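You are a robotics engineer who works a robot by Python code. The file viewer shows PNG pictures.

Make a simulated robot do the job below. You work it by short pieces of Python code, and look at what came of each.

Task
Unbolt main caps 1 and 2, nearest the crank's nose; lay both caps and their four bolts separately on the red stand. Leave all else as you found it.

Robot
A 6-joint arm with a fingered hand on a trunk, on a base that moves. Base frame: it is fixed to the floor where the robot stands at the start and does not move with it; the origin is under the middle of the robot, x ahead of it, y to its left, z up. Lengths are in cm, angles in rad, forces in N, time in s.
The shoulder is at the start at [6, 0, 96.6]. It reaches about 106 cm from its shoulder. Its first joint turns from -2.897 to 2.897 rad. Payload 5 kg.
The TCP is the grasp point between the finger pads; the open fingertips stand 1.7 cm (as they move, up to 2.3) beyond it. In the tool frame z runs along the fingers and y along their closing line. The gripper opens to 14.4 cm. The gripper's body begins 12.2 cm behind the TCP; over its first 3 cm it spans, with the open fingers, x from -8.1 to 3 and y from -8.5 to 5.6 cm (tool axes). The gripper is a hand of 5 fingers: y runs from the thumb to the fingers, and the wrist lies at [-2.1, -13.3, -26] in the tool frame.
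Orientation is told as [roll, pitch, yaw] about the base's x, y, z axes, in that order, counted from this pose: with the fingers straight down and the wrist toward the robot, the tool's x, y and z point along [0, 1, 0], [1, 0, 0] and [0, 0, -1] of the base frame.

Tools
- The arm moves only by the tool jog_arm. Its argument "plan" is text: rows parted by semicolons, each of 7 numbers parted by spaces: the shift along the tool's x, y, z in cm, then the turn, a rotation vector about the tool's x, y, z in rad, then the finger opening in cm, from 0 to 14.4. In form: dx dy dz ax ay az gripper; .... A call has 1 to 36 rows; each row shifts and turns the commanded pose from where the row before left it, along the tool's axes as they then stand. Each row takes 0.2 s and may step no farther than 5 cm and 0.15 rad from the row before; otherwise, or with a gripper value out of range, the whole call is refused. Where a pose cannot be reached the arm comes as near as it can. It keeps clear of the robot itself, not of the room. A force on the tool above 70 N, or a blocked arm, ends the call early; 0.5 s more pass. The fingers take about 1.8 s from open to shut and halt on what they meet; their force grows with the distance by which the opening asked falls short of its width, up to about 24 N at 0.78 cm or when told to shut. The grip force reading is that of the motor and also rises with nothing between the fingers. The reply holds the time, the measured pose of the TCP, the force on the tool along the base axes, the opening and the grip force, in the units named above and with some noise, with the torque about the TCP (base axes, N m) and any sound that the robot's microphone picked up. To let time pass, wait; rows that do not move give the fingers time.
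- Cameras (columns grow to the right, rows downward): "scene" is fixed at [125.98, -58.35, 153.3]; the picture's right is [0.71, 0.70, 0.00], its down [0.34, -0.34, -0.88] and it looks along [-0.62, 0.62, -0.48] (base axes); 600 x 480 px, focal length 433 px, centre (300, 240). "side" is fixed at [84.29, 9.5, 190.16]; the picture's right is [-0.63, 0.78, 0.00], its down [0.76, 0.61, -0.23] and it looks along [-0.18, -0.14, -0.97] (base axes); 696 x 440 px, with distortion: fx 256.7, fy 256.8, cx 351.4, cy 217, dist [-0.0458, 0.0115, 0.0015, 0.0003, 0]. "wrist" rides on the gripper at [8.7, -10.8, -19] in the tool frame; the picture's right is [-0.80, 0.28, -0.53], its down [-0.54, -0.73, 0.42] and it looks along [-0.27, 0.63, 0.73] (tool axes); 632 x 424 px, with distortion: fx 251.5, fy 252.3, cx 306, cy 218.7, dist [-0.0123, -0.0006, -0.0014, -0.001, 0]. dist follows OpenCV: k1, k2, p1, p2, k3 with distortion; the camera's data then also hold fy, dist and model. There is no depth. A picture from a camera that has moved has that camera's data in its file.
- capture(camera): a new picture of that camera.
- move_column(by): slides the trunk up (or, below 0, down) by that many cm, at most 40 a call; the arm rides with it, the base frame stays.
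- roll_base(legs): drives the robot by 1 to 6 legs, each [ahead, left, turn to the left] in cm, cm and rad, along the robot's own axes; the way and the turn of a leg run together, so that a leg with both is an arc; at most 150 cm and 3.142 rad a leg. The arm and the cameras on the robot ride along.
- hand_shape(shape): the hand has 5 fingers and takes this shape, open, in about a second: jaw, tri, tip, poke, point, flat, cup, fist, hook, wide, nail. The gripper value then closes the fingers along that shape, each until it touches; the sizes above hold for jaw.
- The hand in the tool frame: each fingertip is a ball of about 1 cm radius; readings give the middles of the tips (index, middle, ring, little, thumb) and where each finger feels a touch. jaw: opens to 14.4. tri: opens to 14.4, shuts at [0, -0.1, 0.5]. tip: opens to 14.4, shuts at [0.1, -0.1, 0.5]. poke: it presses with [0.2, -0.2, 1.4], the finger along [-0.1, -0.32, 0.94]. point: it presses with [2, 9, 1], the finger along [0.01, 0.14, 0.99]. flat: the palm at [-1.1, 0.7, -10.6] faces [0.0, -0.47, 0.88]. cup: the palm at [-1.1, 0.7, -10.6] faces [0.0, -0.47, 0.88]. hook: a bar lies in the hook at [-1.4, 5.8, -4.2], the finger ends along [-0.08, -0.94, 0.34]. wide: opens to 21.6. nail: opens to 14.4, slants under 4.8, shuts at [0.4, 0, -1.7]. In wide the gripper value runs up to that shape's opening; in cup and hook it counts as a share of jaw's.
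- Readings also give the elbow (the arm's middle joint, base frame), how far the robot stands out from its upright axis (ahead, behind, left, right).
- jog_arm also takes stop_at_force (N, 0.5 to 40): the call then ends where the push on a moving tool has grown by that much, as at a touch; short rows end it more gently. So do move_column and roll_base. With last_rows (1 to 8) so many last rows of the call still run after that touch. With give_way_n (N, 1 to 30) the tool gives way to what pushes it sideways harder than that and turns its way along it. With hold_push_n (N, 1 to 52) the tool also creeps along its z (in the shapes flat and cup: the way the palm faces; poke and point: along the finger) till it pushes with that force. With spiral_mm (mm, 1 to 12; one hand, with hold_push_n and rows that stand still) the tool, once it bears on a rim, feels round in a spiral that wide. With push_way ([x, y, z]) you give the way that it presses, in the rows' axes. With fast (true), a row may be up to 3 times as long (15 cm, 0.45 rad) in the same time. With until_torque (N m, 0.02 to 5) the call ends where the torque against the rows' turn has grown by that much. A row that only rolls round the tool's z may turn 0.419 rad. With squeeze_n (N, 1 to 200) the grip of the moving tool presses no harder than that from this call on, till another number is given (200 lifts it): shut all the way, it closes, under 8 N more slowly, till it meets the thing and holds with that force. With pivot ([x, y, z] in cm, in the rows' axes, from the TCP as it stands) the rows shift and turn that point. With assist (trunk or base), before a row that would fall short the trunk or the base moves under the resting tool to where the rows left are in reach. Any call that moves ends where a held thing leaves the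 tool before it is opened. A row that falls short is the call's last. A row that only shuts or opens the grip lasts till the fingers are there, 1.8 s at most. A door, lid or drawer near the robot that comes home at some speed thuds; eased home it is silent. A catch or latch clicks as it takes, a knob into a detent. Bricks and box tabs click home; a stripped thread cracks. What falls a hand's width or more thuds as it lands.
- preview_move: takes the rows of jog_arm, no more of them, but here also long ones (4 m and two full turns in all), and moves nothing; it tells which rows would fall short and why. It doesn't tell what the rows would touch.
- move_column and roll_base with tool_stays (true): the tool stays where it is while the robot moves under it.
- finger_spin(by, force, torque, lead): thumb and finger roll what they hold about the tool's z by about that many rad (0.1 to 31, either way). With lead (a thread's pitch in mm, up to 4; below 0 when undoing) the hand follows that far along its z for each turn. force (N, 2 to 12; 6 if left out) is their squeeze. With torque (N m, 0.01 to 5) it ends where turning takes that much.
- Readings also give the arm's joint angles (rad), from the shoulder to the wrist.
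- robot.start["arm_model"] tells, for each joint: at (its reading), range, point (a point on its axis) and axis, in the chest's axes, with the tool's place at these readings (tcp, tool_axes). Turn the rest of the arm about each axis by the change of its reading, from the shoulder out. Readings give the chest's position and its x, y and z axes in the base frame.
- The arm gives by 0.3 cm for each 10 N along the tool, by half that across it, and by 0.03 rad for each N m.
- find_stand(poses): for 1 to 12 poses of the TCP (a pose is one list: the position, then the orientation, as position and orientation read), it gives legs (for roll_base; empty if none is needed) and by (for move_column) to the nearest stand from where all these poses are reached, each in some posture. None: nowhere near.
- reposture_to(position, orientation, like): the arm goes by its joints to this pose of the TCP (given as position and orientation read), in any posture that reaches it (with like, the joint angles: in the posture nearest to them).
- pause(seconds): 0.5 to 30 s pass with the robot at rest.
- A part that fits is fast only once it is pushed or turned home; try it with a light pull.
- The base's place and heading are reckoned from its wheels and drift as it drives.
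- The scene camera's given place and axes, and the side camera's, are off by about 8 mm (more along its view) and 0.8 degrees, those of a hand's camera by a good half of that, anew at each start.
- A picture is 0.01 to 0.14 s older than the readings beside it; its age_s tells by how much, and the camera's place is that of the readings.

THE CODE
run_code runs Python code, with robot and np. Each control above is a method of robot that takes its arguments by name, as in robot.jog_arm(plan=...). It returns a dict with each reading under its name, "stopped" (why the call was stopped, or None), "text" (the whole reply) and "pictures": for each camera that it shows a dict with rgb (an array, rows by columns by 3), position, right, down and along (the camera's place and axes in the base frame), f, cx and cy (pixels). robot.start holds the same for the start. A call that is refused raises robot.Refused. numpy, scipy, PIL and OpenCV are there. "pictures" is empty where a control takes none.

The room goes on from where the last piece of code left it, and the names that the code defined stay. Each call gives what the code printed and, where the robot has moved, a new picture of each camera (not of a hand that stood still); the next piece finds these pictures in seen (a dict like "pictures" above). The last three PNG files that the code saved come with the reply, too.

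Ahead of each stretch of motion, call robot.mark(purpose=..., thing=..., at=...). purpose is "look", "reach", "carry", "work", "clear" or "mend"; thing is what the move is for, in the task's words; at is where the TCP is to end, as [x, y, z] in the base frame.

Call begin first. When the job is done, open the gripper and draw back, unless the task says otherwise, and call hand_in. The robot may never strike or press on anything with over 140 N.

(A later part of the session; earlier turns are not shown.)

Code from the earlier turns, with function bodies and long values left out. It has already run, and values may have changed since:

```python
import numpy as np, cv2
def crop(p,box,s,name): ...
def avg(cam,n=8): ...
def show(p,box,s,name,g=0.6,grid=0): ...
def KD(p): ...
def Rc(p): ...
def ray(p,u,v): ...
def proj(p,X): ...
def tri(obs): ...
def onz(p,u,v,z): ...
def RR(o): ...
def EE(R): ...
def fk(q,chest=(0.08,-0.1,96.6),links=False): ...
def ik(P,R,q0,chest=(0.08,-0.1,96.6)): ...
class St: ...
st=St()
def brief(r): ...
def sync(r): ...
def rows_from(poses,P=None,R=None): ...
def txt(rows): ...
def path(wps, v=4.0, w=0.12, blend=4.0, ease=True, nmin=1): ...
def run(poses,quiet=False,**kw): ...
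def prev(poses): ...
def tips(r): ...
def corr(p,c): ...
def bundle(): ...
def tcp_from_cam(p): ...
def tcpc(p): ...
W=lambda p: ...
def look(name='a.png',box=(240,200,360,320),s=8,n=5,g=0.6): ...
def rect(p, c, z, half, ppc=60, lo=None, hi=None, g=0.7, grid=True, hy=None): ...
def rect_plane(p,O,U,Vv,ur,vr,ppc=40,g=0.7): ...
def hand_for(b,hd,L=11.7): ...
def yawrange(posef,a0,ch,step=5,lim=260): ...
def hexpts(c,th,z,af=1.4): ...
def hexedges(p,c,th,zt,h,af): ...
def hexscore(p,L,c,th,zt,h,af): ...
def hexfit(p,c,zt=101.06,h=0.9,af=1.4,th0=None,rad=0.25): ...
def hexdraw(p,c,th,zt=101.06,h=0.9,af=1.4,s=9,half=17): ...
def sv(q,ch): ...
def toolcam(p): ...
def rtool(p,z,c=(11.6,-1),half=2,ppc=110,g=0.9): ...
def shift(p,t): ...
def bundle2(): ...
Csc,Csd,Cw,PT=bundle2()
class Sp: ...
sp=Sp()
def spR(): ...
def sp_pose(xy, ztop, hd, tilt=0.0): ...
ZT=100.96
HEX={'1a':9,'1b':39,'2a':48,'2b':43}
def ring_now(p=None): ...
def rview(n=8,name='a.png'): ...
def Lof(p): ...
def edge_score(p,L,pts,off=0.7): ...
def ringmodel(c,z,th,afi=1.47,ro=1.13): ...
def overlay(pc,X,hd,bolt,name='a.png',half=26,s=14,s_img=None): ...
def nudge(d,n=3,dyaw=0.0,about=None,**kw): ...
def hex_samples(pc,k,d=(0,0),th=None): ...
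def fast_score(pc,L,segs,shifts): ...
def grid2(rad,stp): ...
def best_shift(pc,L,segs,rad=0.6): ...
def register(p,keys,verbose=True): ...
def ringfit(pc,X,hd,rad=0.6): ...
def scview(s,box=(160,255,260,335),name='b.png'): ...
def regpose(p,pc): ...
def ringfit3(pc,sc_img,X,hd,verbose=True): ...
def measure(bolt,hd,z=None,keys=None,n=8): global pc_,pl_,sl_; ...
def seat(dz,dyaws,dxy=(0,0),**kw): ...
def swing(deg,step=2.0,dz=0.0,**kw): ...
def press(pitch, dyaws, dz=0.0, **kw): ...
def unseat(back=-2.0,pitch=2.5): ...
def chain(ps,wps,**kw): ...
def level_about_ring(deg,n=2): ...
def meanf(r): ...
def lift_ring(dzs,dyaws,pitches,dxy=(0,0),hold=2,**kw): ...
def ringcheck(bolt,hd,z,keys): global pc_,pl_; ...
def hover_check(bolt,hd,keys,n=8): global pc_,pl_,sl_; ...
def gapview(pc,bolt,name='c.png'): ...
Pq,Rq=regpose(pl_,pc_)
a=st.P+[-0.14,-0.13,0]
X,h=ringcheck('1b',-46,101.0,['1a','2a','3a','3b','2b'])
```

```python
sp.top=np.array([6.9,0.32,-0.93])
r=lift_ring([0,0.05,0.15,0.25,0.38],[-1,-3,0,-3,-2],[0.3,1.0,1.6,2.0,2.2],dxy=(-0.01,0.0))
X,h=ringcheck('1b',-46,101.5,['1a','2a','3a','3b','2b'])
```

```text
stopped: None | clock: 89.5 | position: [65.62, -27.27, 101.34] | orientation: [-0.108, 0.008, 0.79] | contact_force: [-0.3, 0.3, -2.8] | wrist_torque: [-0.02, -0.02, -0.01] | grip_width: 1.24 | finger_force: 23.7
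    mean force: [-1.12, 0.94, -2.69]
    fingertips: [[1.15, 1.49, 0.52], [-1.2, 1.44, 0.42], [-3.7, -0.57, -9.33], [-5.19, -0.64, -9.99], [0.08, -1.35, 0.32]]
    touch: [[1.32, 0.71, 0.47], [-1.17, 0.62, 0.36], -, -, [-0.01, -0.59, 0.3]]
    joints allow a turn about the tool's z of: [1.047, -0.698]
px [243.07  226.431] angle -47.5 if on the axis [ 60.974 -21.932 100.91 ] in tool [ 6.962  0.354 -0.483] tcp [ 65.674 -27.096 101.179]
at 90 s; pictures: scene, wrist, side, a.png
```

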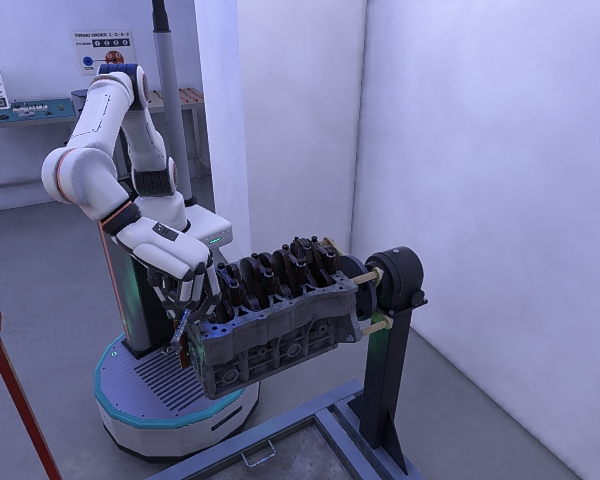

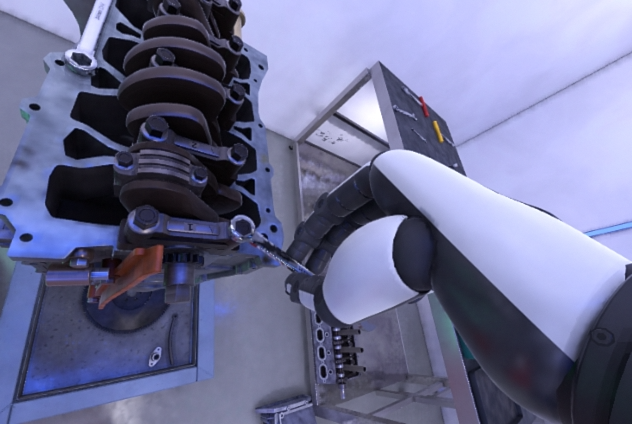

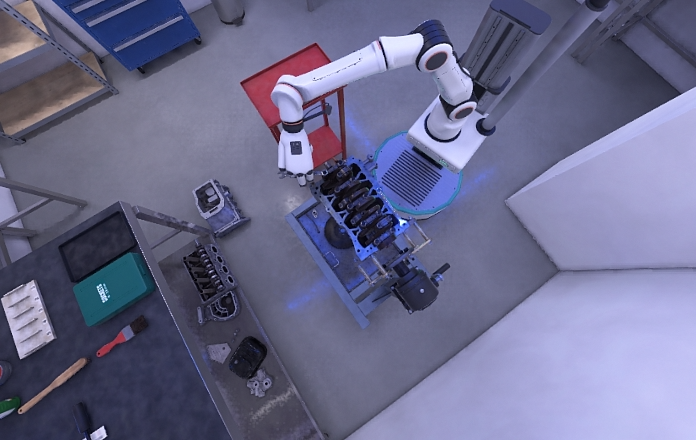

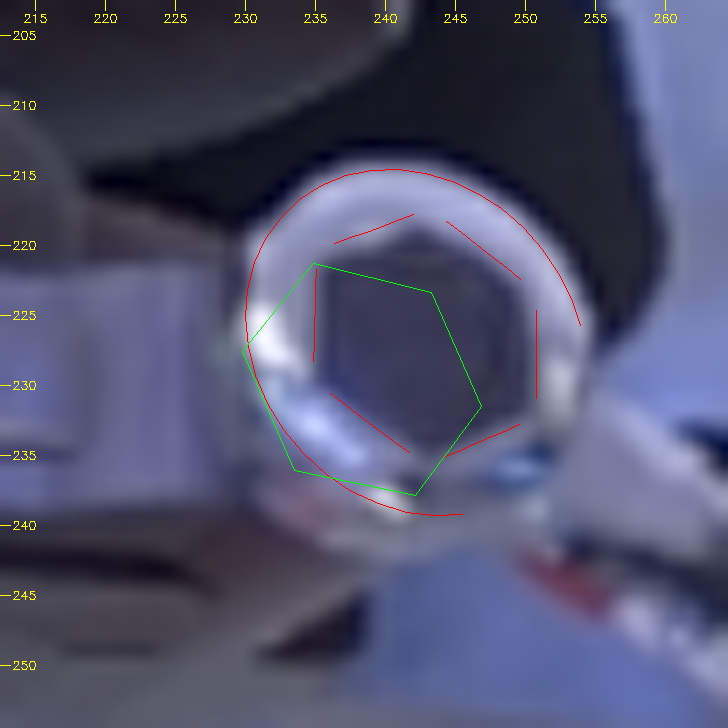

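```python
sp.top=np.array([6.95,0.34,-0.5])
r=lift_ring([-0.12,-0.18,-0.18,-0.15,-0.1],[0,1.5,-1.5,1.5,0],[0,1.2,2.4,3.6,4.5],dxy=(-0.05,0.05))
X,h=ringcheck('1b',-46,101.3,['1a','2a','3a','3b','2b'])
```

```text
stopped: None | clock: 91.0 | position: [65.68, -27.11, 101.45] | orientation: [-0.029, 0.002, 0.794] | contact_force: [0.1, 0.1, -1.3] | wrist_torque: [-0.02, -0.03, -0.01] | grip_width: 1.13 | finger_force: 23.7
    mean force: [-0.15, -0.17, -1.05]
    fingertips: [[1.15, 1.49, 0.52], [-1.2, 1.44, 0.42], [-3.7, -0.57, -9.33], [-5.19, -0.64, -9.99], [-0.08, -1.42, 0.26]]
    touch: [[1.18, 0.65, 0.43], [-1.17, 0.56, 0.37], -, -, [-0.02, -0.57, 0.26]]
    joints allow a turn about the tool's z of: [3.316, -0.698]
px [244.152 225.984] angle -49.0 if on the axis [ 61.024 -22.011 101.719] in tool [ 6.91   0.389 -0.578] tcp [ 65.679 -27.152 101.344]
at 91 s; pictures: scene, wrist, side, a.png
```

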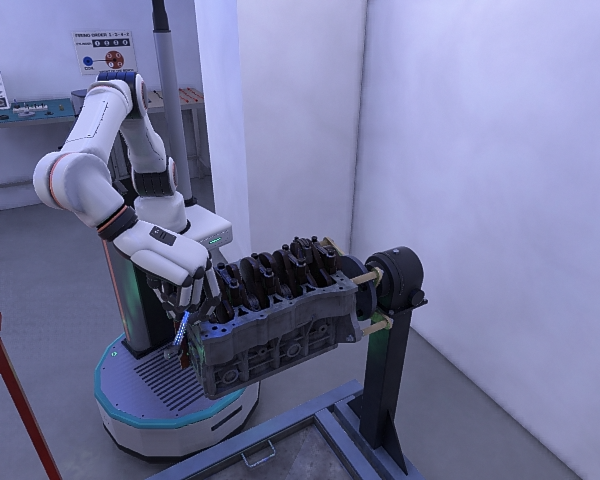

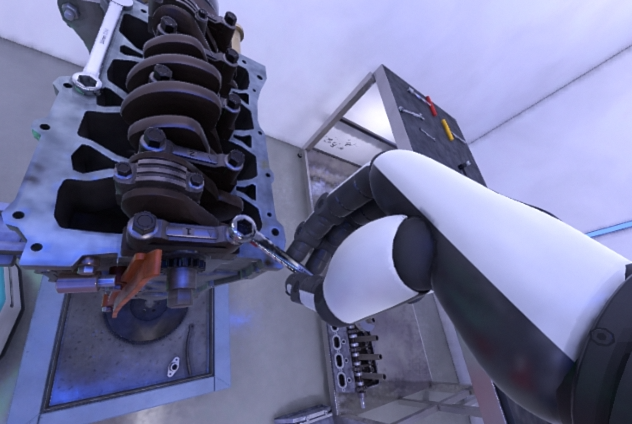

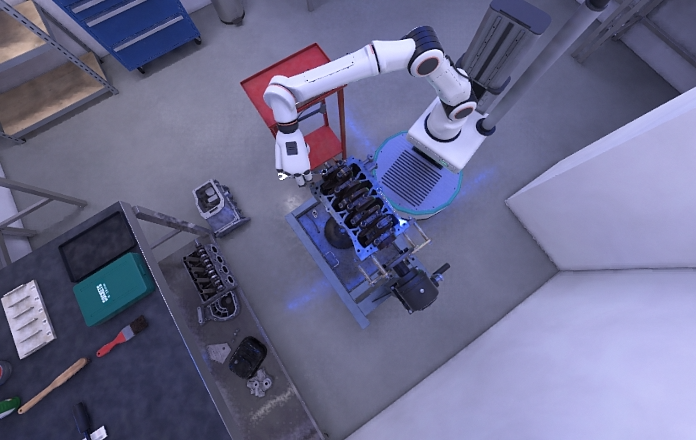

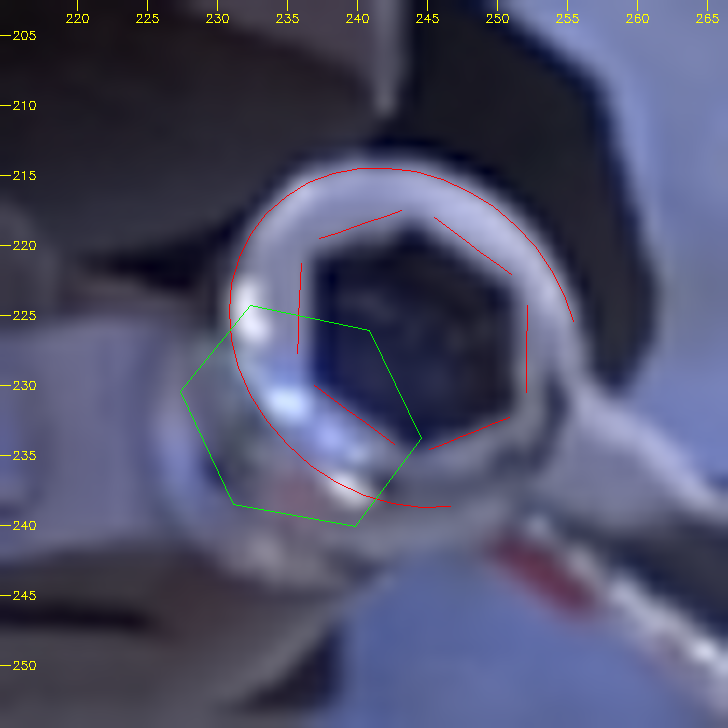

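```python
sp.top=np.array([6.92,0.35,-0.62])
Pq,Rq=regpose(pl_,pc_); st.P,st.R=Pq,Rq
HEX['1b']=12
goal=sp_pose(PT['1a'][:2]+[-0.02,-0.03],102.15,-169.5)
robot.mark(purpose='carry',thing='spanner to the near bolt of main cap 1',at=goal[0].tolist())
ps=[(st.P+[0,0,z],st.R,0.0) for z in (0.2,0.5,0.9)]
ps=chain(ps,[sp_pose((60.6,-22),103.5,-55),sp_pose((57.5,-21.5),103.7,-110),sp_pose((54.3,-20.3),103.3,-165),goal],v=1.8,w=0.13,blend=1.5)
prev(ps); r=run(ps)
pcx=register(avg('wrist',6),['2a','3a','2b','3b'],False); print(hexfit(pcx,PT['1b'],zt=ZT))
X,h=hover_check('1a',-169.5,['2a','3a','2b','3b','1b']); gapview(pc_,'1a')
```

```text
every row is in reach
fingertips at the last pose, as now bent (base frame): [[48.7, -22.6, 101.5], [46.3, -23.1, 101.8], [44.4, -21.5, 111.7], [42.9, -21.7, 112.5], [46.9, -20.1, 101.8]]
stopped: None | clock: 96.4 | position: [47.12, -21.36, 102.05] | orientation: [-0.095, 0.002, -1.345] | contact_force: [0.1, 1.0, -0.5] | wrist_torque: [-0.01, -0.06, 0.02] | grip_width: 1.17 | finger_force: 23.9
    fingertips: [[1.28, 1.39, 0.52], [-1.31, 1.3, 0.5], [-3.7, -0.57, -9.33], [-5.19, -0.64, -9.99], [0.04, -1.26, 0.35]]
    touch: [[1.33, 0.68, 0.5], [-1.34, 0.68, 0.4], -, -, [-0.09, -0.52, 0.28]]
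    joints allow a turn about the tool's z of: [2.967, -2.967]
(array([ 60.979, -21.938]), np.float64(13.651782639019247), np.float64(17.833001148338656))
cam shift [-0.04 -0.02] {'2a': [-0.03, -0.04], '3a': [-0.13, -0.2], '2b': [0.0, 0.0], '3b': [-0.21, -0.21], '1b': [0.03, -0.01]}
ring [ 53.961 -19.853 102.203] angle -166.5 scene sideways residual -0.0 px [244.02  226.916]
model [ 53.993 -20.08  101.943] wrist-only [ 53.943 -20.02  101.943] offset [-0.132  0.095  0.978] | with scene [-0.114  0.262  1.238] | geometric handle -168.8
at 96 s; pictures: scene, wrist, side, a.png, c.png
```

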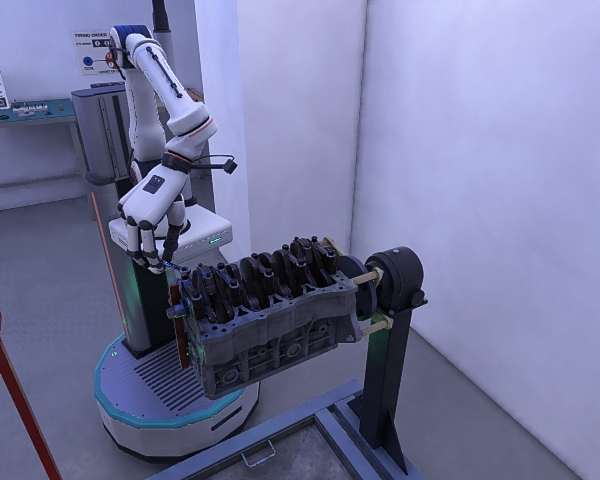

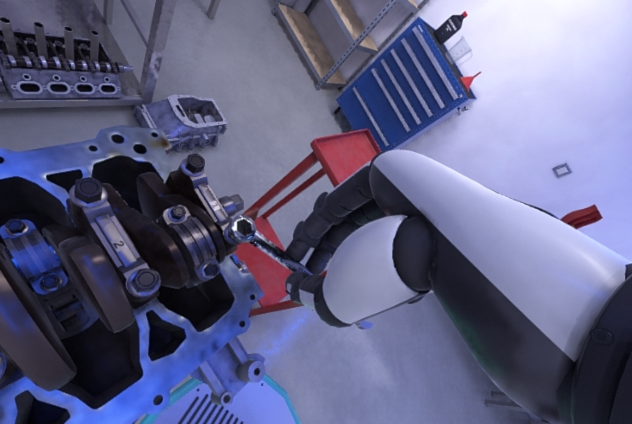

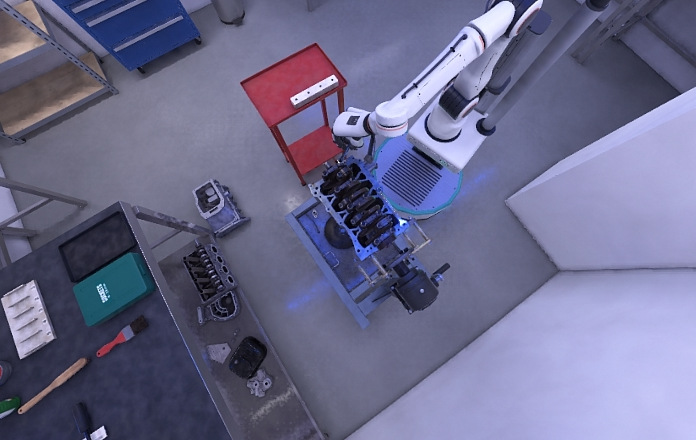

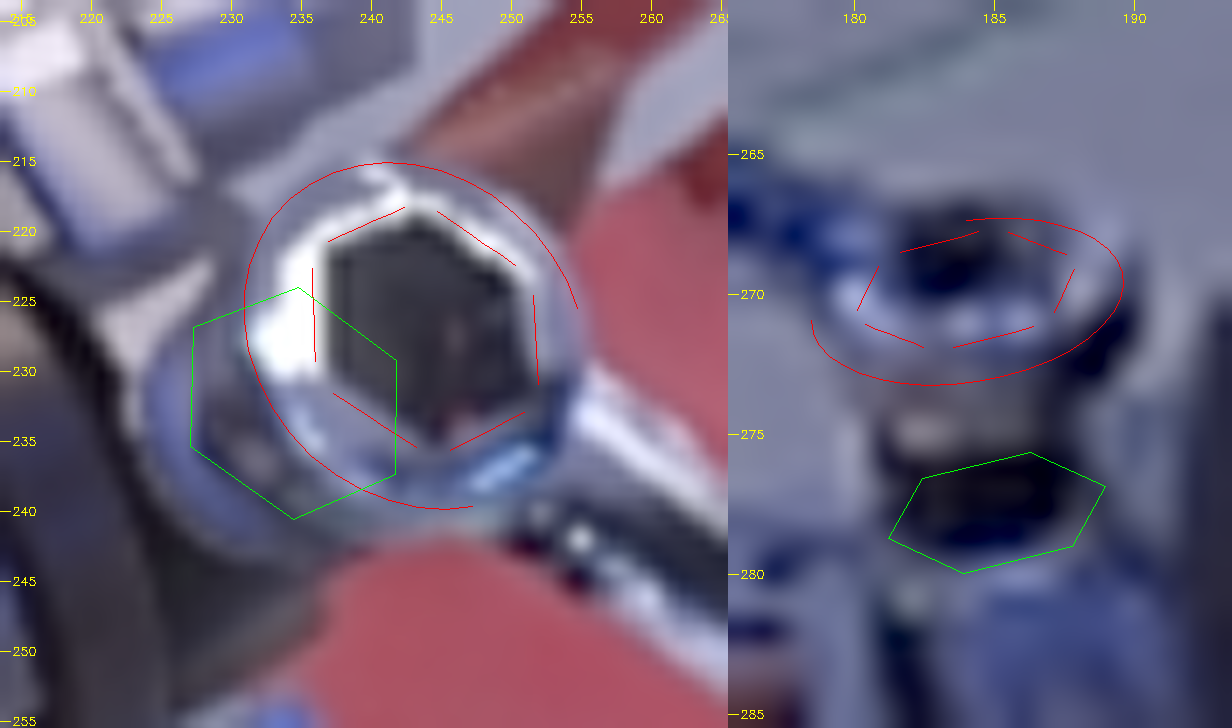

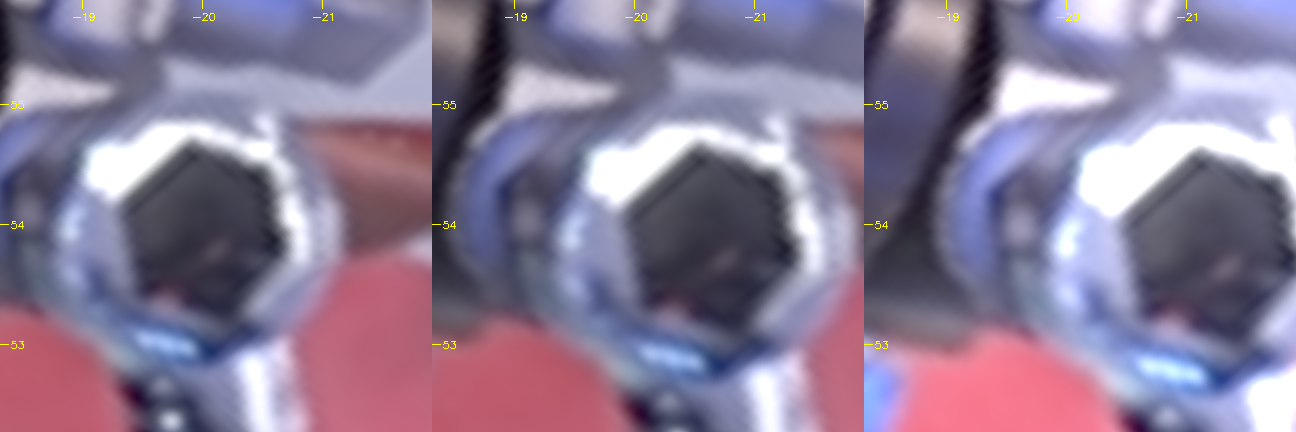

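```python
robot.mark(purpose='work',thing='near bolt of main cap 1',at=(st.P+[0.11,-0.24,-1.2]).tolist())
r=nudge((0.11,-0.24,-0.22),n=2)
X,h=hover_check('1a',-169.5,['2a','2b','1b']); gapview(pc_,'1a')
```

```text
stopped: None | clock: 97.3 | position: [47.26, -21.61, 101.76] | orientation: [-0.095, 0.002, -1.345] | contact_force: [-0.2, 0.5, -1.3] | wrist_torque: [-0.02, -0.03, -0.02] | grip_width: 1.19 | finger_force: 24.4
    fingertips: [[1.27, 1.4, 0.53], [-1.31, 1.3, 0.5], [-3.7, -0.57, -9.33], [-5.19, -0.64, -9.99], [0.06, -1.32, 0.32]]
    touch: [[1.21, 0.67, 0.51], [-1.37, 0.7, 0.35], -, -, [-0.05, -0.42, 0.3]]
    joints allow a turn about the tool's z of: [2.967, -2.967]
cam shift [0.09 0.12] {'2a': [-0.01, -0.02], '2b': [-0.01, 0.01], '1b': [0.04, 0.02]}
ring [ 54.195 -20.105 101.902] angle -169.5 scene sideways residual -0.0 px [244.073 226.855]
model [ 54.228 -20.309 101.662] wrist-only [ 54.178 -20.259 101.662] offset [ 0.104 -0.144  0.697] | with scene [0.121 0.01  0.937] | geometric handle -168.8
at 97 s; pictures: scene, wrist, side, a.png, c.png
```

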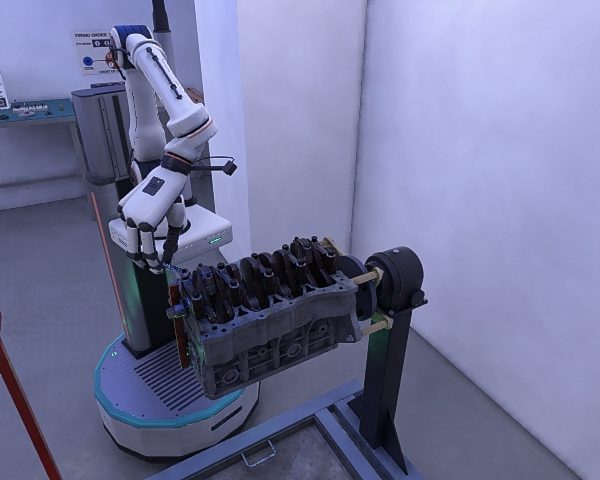

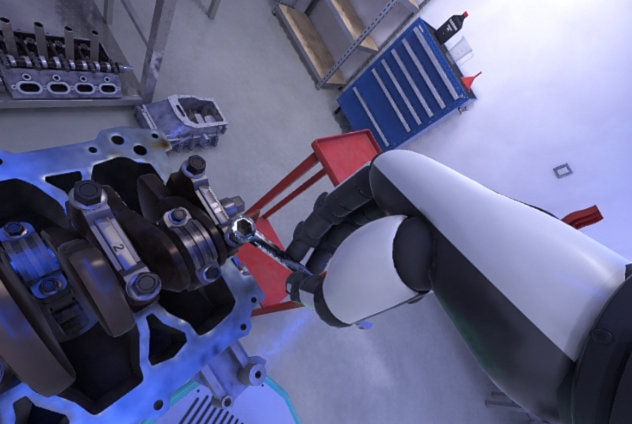

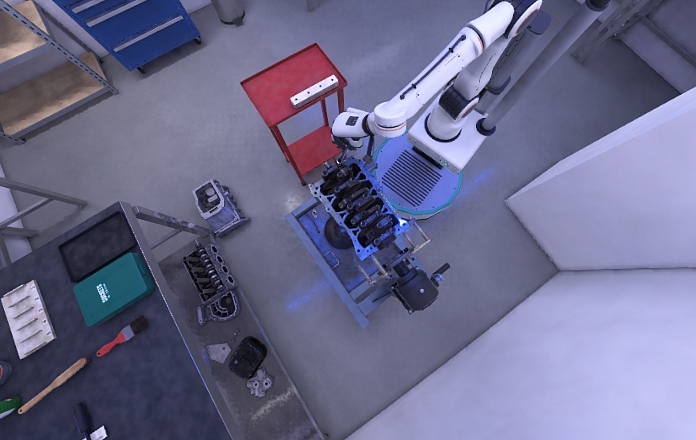

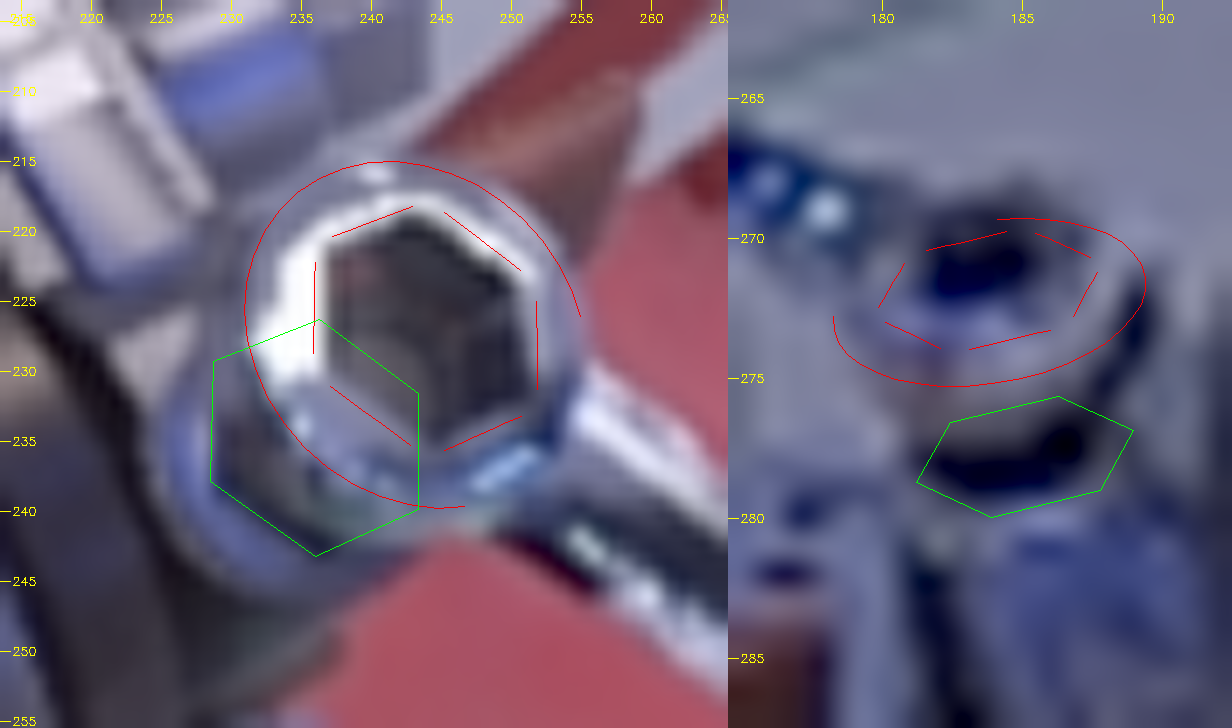

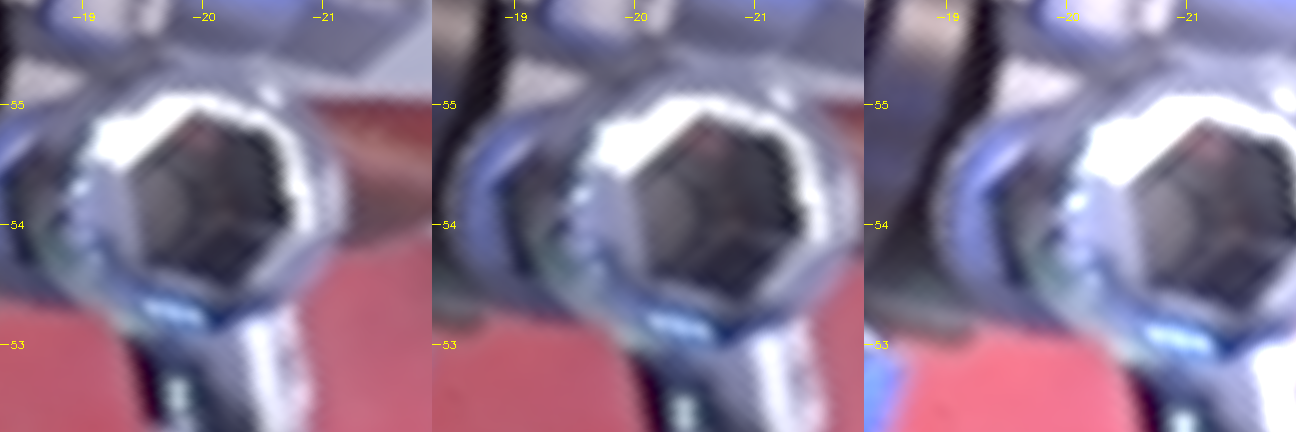

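```python
a=st.P+[-0.11,-0.01,0]
r=run([(a+[0,0,z],st.R,0.0) for z in (0.04,0.0,-0.12,-0.27,-0.42,-0.42,-0.42)])
X,h=ringcheck('1a',-169.5,101.5,['2a','2b','1b']); gapview(pc_,'1a')
```

```text
stopped: None | clock: 98.7 | position: [47.18, -21.74, 101.47] | orientation: [-0.093, 0.002, -1.347] | contact_force: [0.0, -1.6, -0.8] | wrist_torque: [0.02, -0.02, 0.0] | grip_width: 1.24 | finger_force: 24.3
    mean force: [0.1, 0.12, -0.18]
    fingertips: [[1.27, 1.4, 0.53], [-1.31, 1.3, 0.5], [-3.7, -0.57, -9.33], [-5.19, -0.64, -9.99], [0.06, -1.32, 0.32]]
    touch: [[1.18, 0.67, 0.35], [-1.3, 0.69, 0.46], -, -, [0.09, -0.49, 0.3]]
    joints allow a turn about the tool's z of: [2.967, -2.967]
px [246.711 224.601] angle -171.0 if on the axis [ 54.05  -20.109 102.161] in tool [ 6.882  0.1   -1.452] tcp [ 47.214 -21.558 101.351]
at 99 s; pictures: scene, wrist, side, a.png, c.png
```

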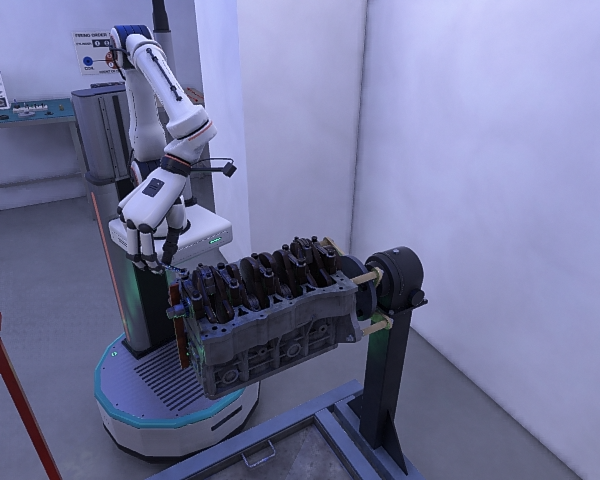

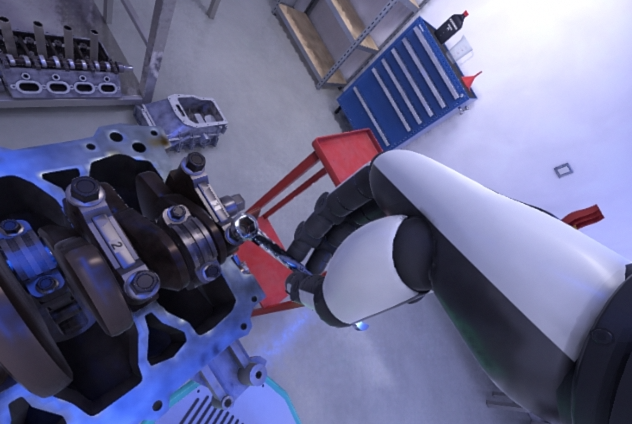

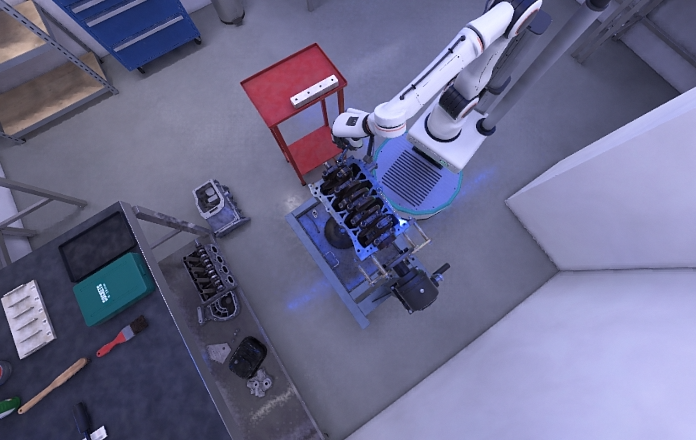

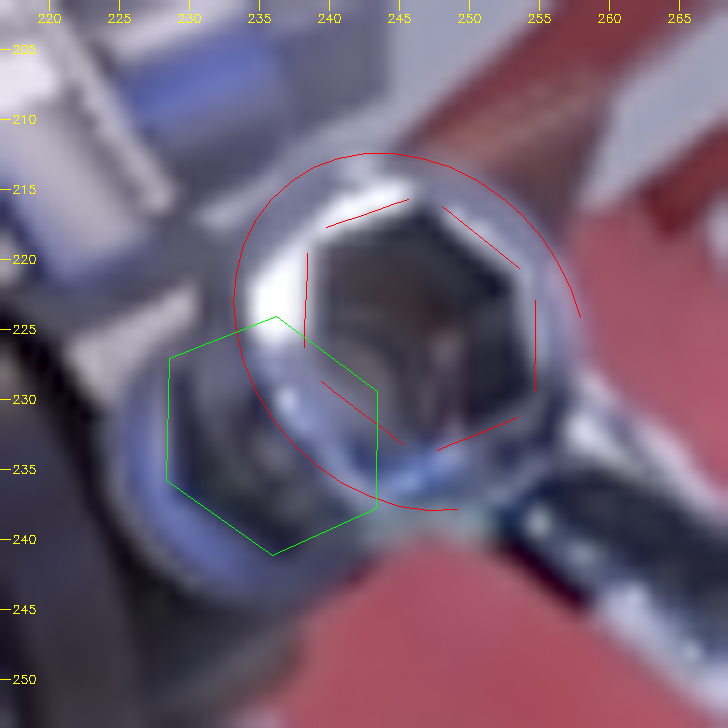

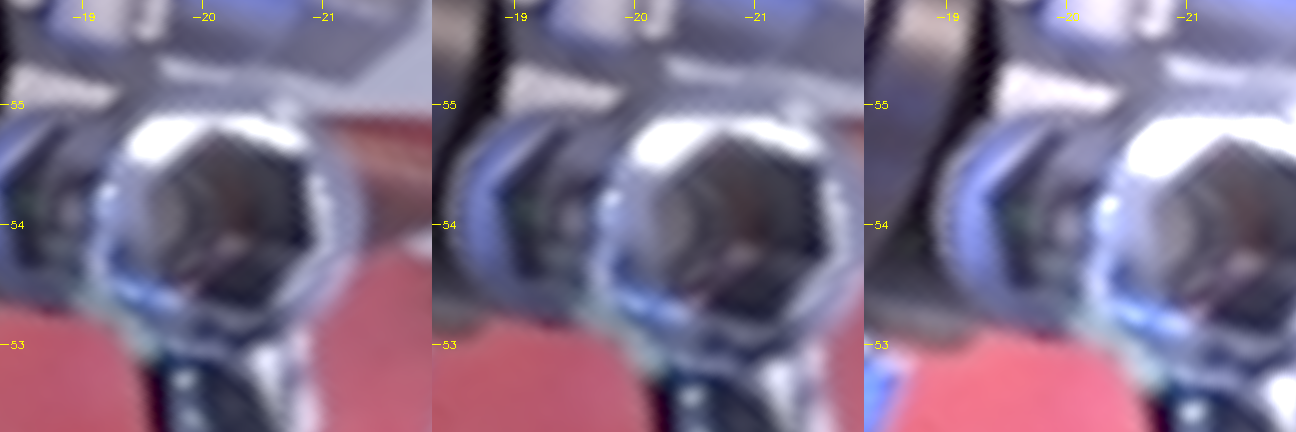

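```python
s_=avg('scene',10); X3,h,l=ringfit3(pc_,s_,np.r_[PT['1a'][:2],101.95],-169.5); print(X3-PT['1a'])
Pq,Rq=regpose(pl_,pc_)
X3=onz(pc_,246.7,224.6,101.93); print(X3)
old=sp.top.copy(); sp.top=np.array([6.89,0.3,-1.2])
c=st.P+st.R@sp.top
# level about the ring by the slip seen, then shift
ps=level_about_ring(3.3,3); d=np.r_[PT['1a'][:2]+[-0.02,0.0]-X3[:2],0.06]; print(d)
ps=[(P+d*t,R,g) for (P,R,g),t in zip(ps,(.4,.8,1))]
r=run(ps)
X,h=hover_check('1a',-169.5,['2a','2b','1b']); gapview(pc_,'1a')
```

```text
ring [ 54.037 -20.219 101.99 ] angle -172.5 scene sideways residual -0.18 px [246.695 224.637]
[-0.037 -0.104  1.025]
[ 54.037 -20.261 101.93 ]
[0.018 0.146 0.06 ]
stopped: None | clock: 99.6 | position: [47.25, -21.54, 101.82] | orientation: [-0.147, 0.001, -1.347] | contact_force: [-0.6, -0.4, -0.7] | wrist_torque: [-0.01, -0.02, 0.01] | grip_width: 1.24 | finger_force: 23.8
    fingertips: [[1.19, 1.52, 0.47], [-1.31, 1.3, 0.5], [-3.7, -0.57, -9.33], [-5.19, -0.64, -9.99], [0.06, -1.32, 0.32]]
    touch: [[1.23, 0.73, 0.39], [-1.21, 0.67, 0.43], -, -, [0.03, -0.57, 0.29]]
    joints allow a turn about the tool's z of: [1.92, -2.967]
cam shift [-0.04  0.09] {'2a': [-0.03, -0.01], '2b': [0.0, 0.02], '1b': [0.04, 0.0]}
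ring [ 54.022 -20.099 101.809] angle -168.0 scene sideways residual 0.06 px [246.1   225.273]
model [ 54.091 -20.111 101.969] wrist-only [ 54.041 -19.991 101.969] offset [-0.033  0.124  1.004] | with scene [-0.053  0.016  0.844] | geometric handle -167.9
at 100 s; pictures: scene, wrist, side, a.png, c.png
```

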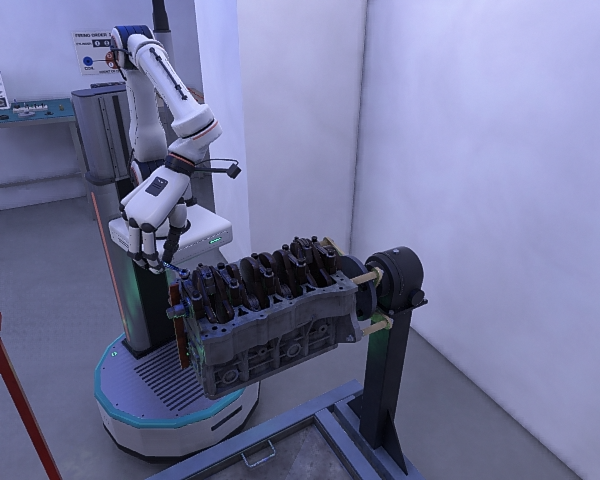

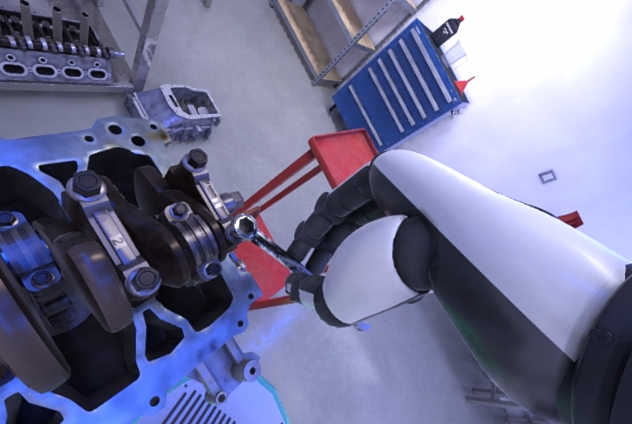

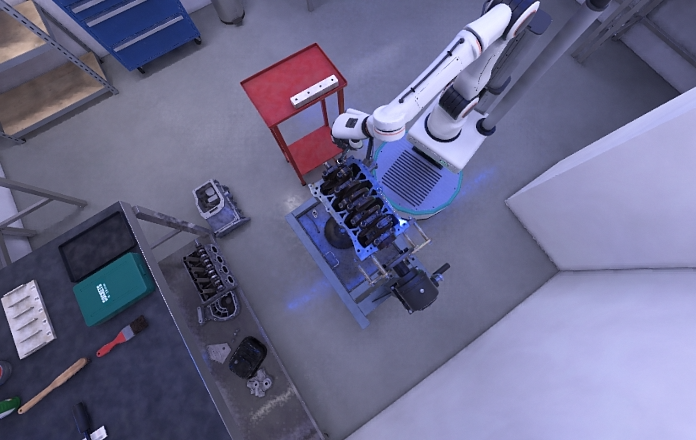

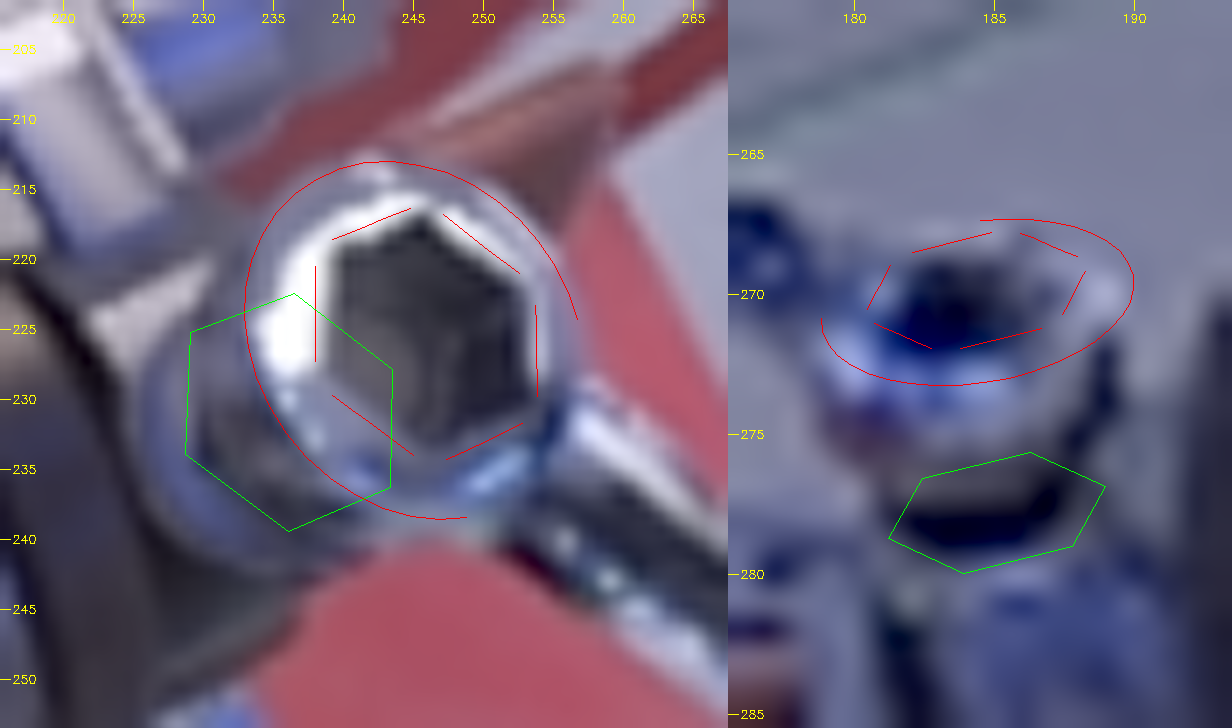

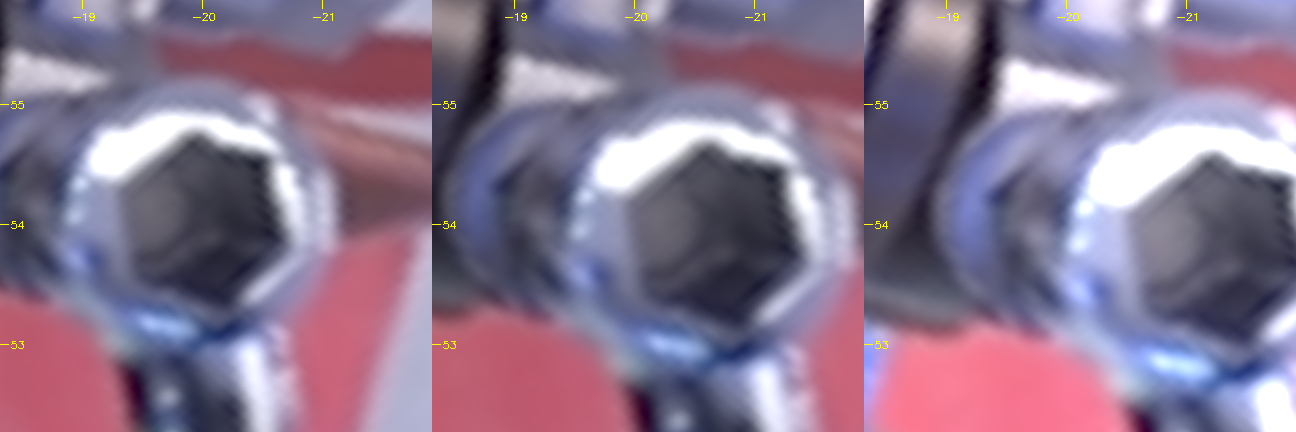

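```python
r=lift_ring([-0.1,-0.22,-0.35,-0.48],[-1,1,-1.5,0],[0]*4,dxy=(0.0,0.0))
X,h=ringcheck('1a',-169.5,101.4,['2a','2b','1b']); gapview(pc_,'1a')
```

```text
stopped: None | clock: 100.9 | position: [47.2, -21.56, 101.56] | orientation: [-0.147, 0.005, -1.345] | contact_force: [1.2, -0.3, -0.8] | wrist_torque: [0.0, -0.06, 0.02] | grip_width: 1.25 | finger_force: 23.5
    mean force: [0.65, 0.05, -0.47]
    fingertips: [[1.2, 1.34, 0.49], [-1.31, 1.3, 0.5], [-3.7, -0.57, -9.33], [-5.19, -0.64, -9.99], [0.03, -1.23, 0.28]]
    touch: [[1.18, 0.66, 0.42], [-1.28, 0.65, 0.43], -, -, [0.05, -0.51, 0.34]]
    joints allow a turn about the tool's z of: [2.094, -2.967]
px [246.674 224.895] angle -169.5 if on the axis [ 53.996 -20.095 101.578] in tool [ 6.836  0.271 -1.135] tcp [ 47.183 -21.384 101.459]
at 101 s; pictures: scene, wrist, side, a.png, c.png
```

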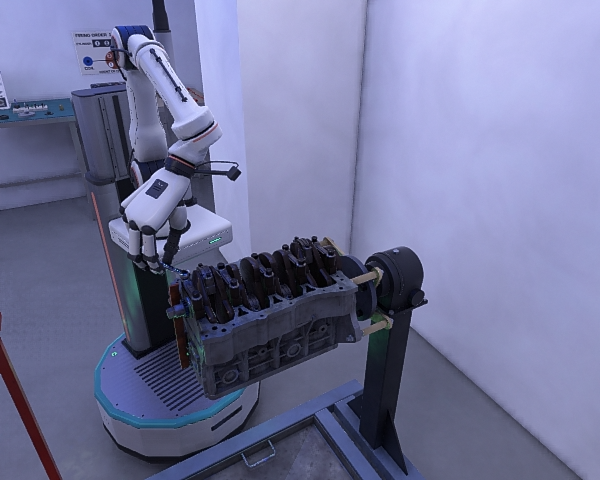

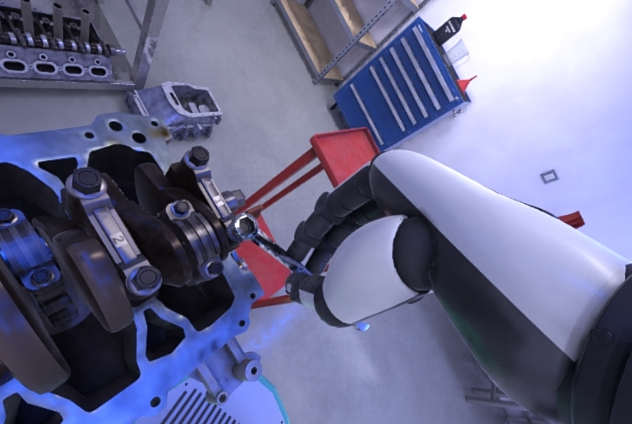

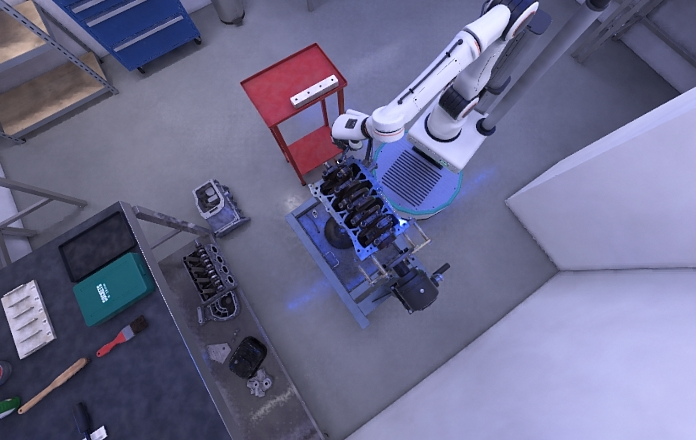

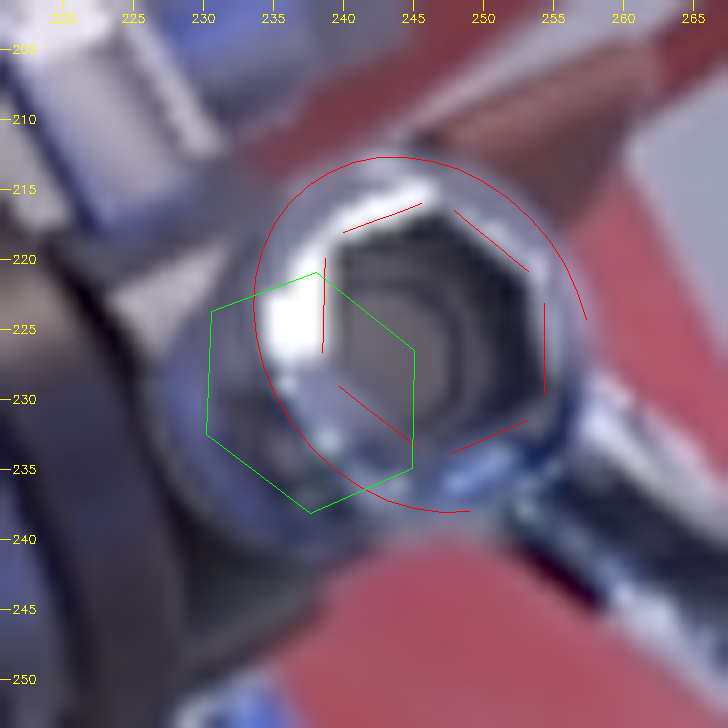

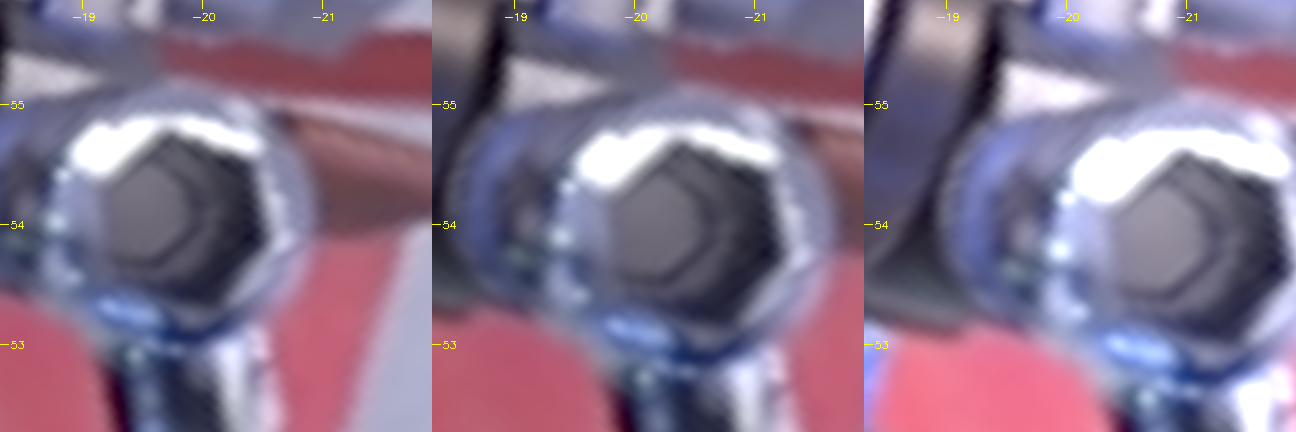

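```python
sp.top=np.array([6.86,0.27,-1.13])
r=lift_ring([-0.15,-0.3,-0.45,-0.6],[-1.5,1.5,-1.5,0],[0]*4,dxy=(0.02,0.0),hold=1)
X,h=ringcheck('1a',-169.5,101.0,['2a','2b','1b'])
if X[2]<101.25:
    r=swing(32,2.5,stop_at_force=4)
    X,h=ringcheck('1a',np.degrees(EE(st.R)[2])-92,101.0,['2a','2b','1b'])
```

```text
stopped: None | clock: 102.0 | position: [47.33, -21.55, 100.95] | orientation: [-0.145, 0.005, -1.354] | contact_force: [0.5, -1.3, 1.7] | wrist_torque: [0.0, -0.09, 0.02] | grip_width: 1.25 | finger_force: 24.4
    fingertips: [[1.2, 1.34, 0.49], [-1.31, 1.3, 0.5], [-3.7, -0.57, -9.33], [-5.19, -0.64, -9.99], [0.03, -1.23, 0.28]]
    touch: [[1.12, 0.68, 0.2], [-1.25, 0.72, 0.53], -, -, [0.01, -0.5, 0.27]]
    joints allow a turn about the tool's z of: [2.967, -2.967]
px [247.536 224.686] angle -171.0 if on the axis [ 53.999 -20.095 101.193] in tool [ 6.807  0.208 -1.333] tcp [ 47.188 -21.378 100.849]
stopped: None | clock: 105.0 | position: [48.9, -24.92, 100.8] | orientation: [-0.152, 0.0, -0.786] | contact_force: [1.9, 0.5, -0.2] | wrist_torque: [-0.01, -0.01, 0.01] | grip_width: 1.28 | finger_force: 23.8
    fingertips: [[1.24, 1.44, 0.32], [-1.31, 1.3, 0.5], [-3.7, -0.57, -9.33], [-5.19, -0.64, -9.99], [0.08, -1.32, 0.31]]
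    touch: [[1.22, 0.69, 0.31], [-1.34, 0.68, 0.32], -, -, [0.01, -0.52, 0.32]]
    joints allow a turn about the tool's z of: [3.491, -2.269]
torque about the bolt 0.07 force in tool [ 1.712  0.982 -0.056]
px [248.282 224.469] angle -135.78689395449948 if on the axis [ 53.942 -20.178 101.087] in tool [ 6.75   0.314 -1.26 ] tcp [ 48.86  -24.801 100.859]
at 105 s; pictures: scene, wrist, side, a.png
```

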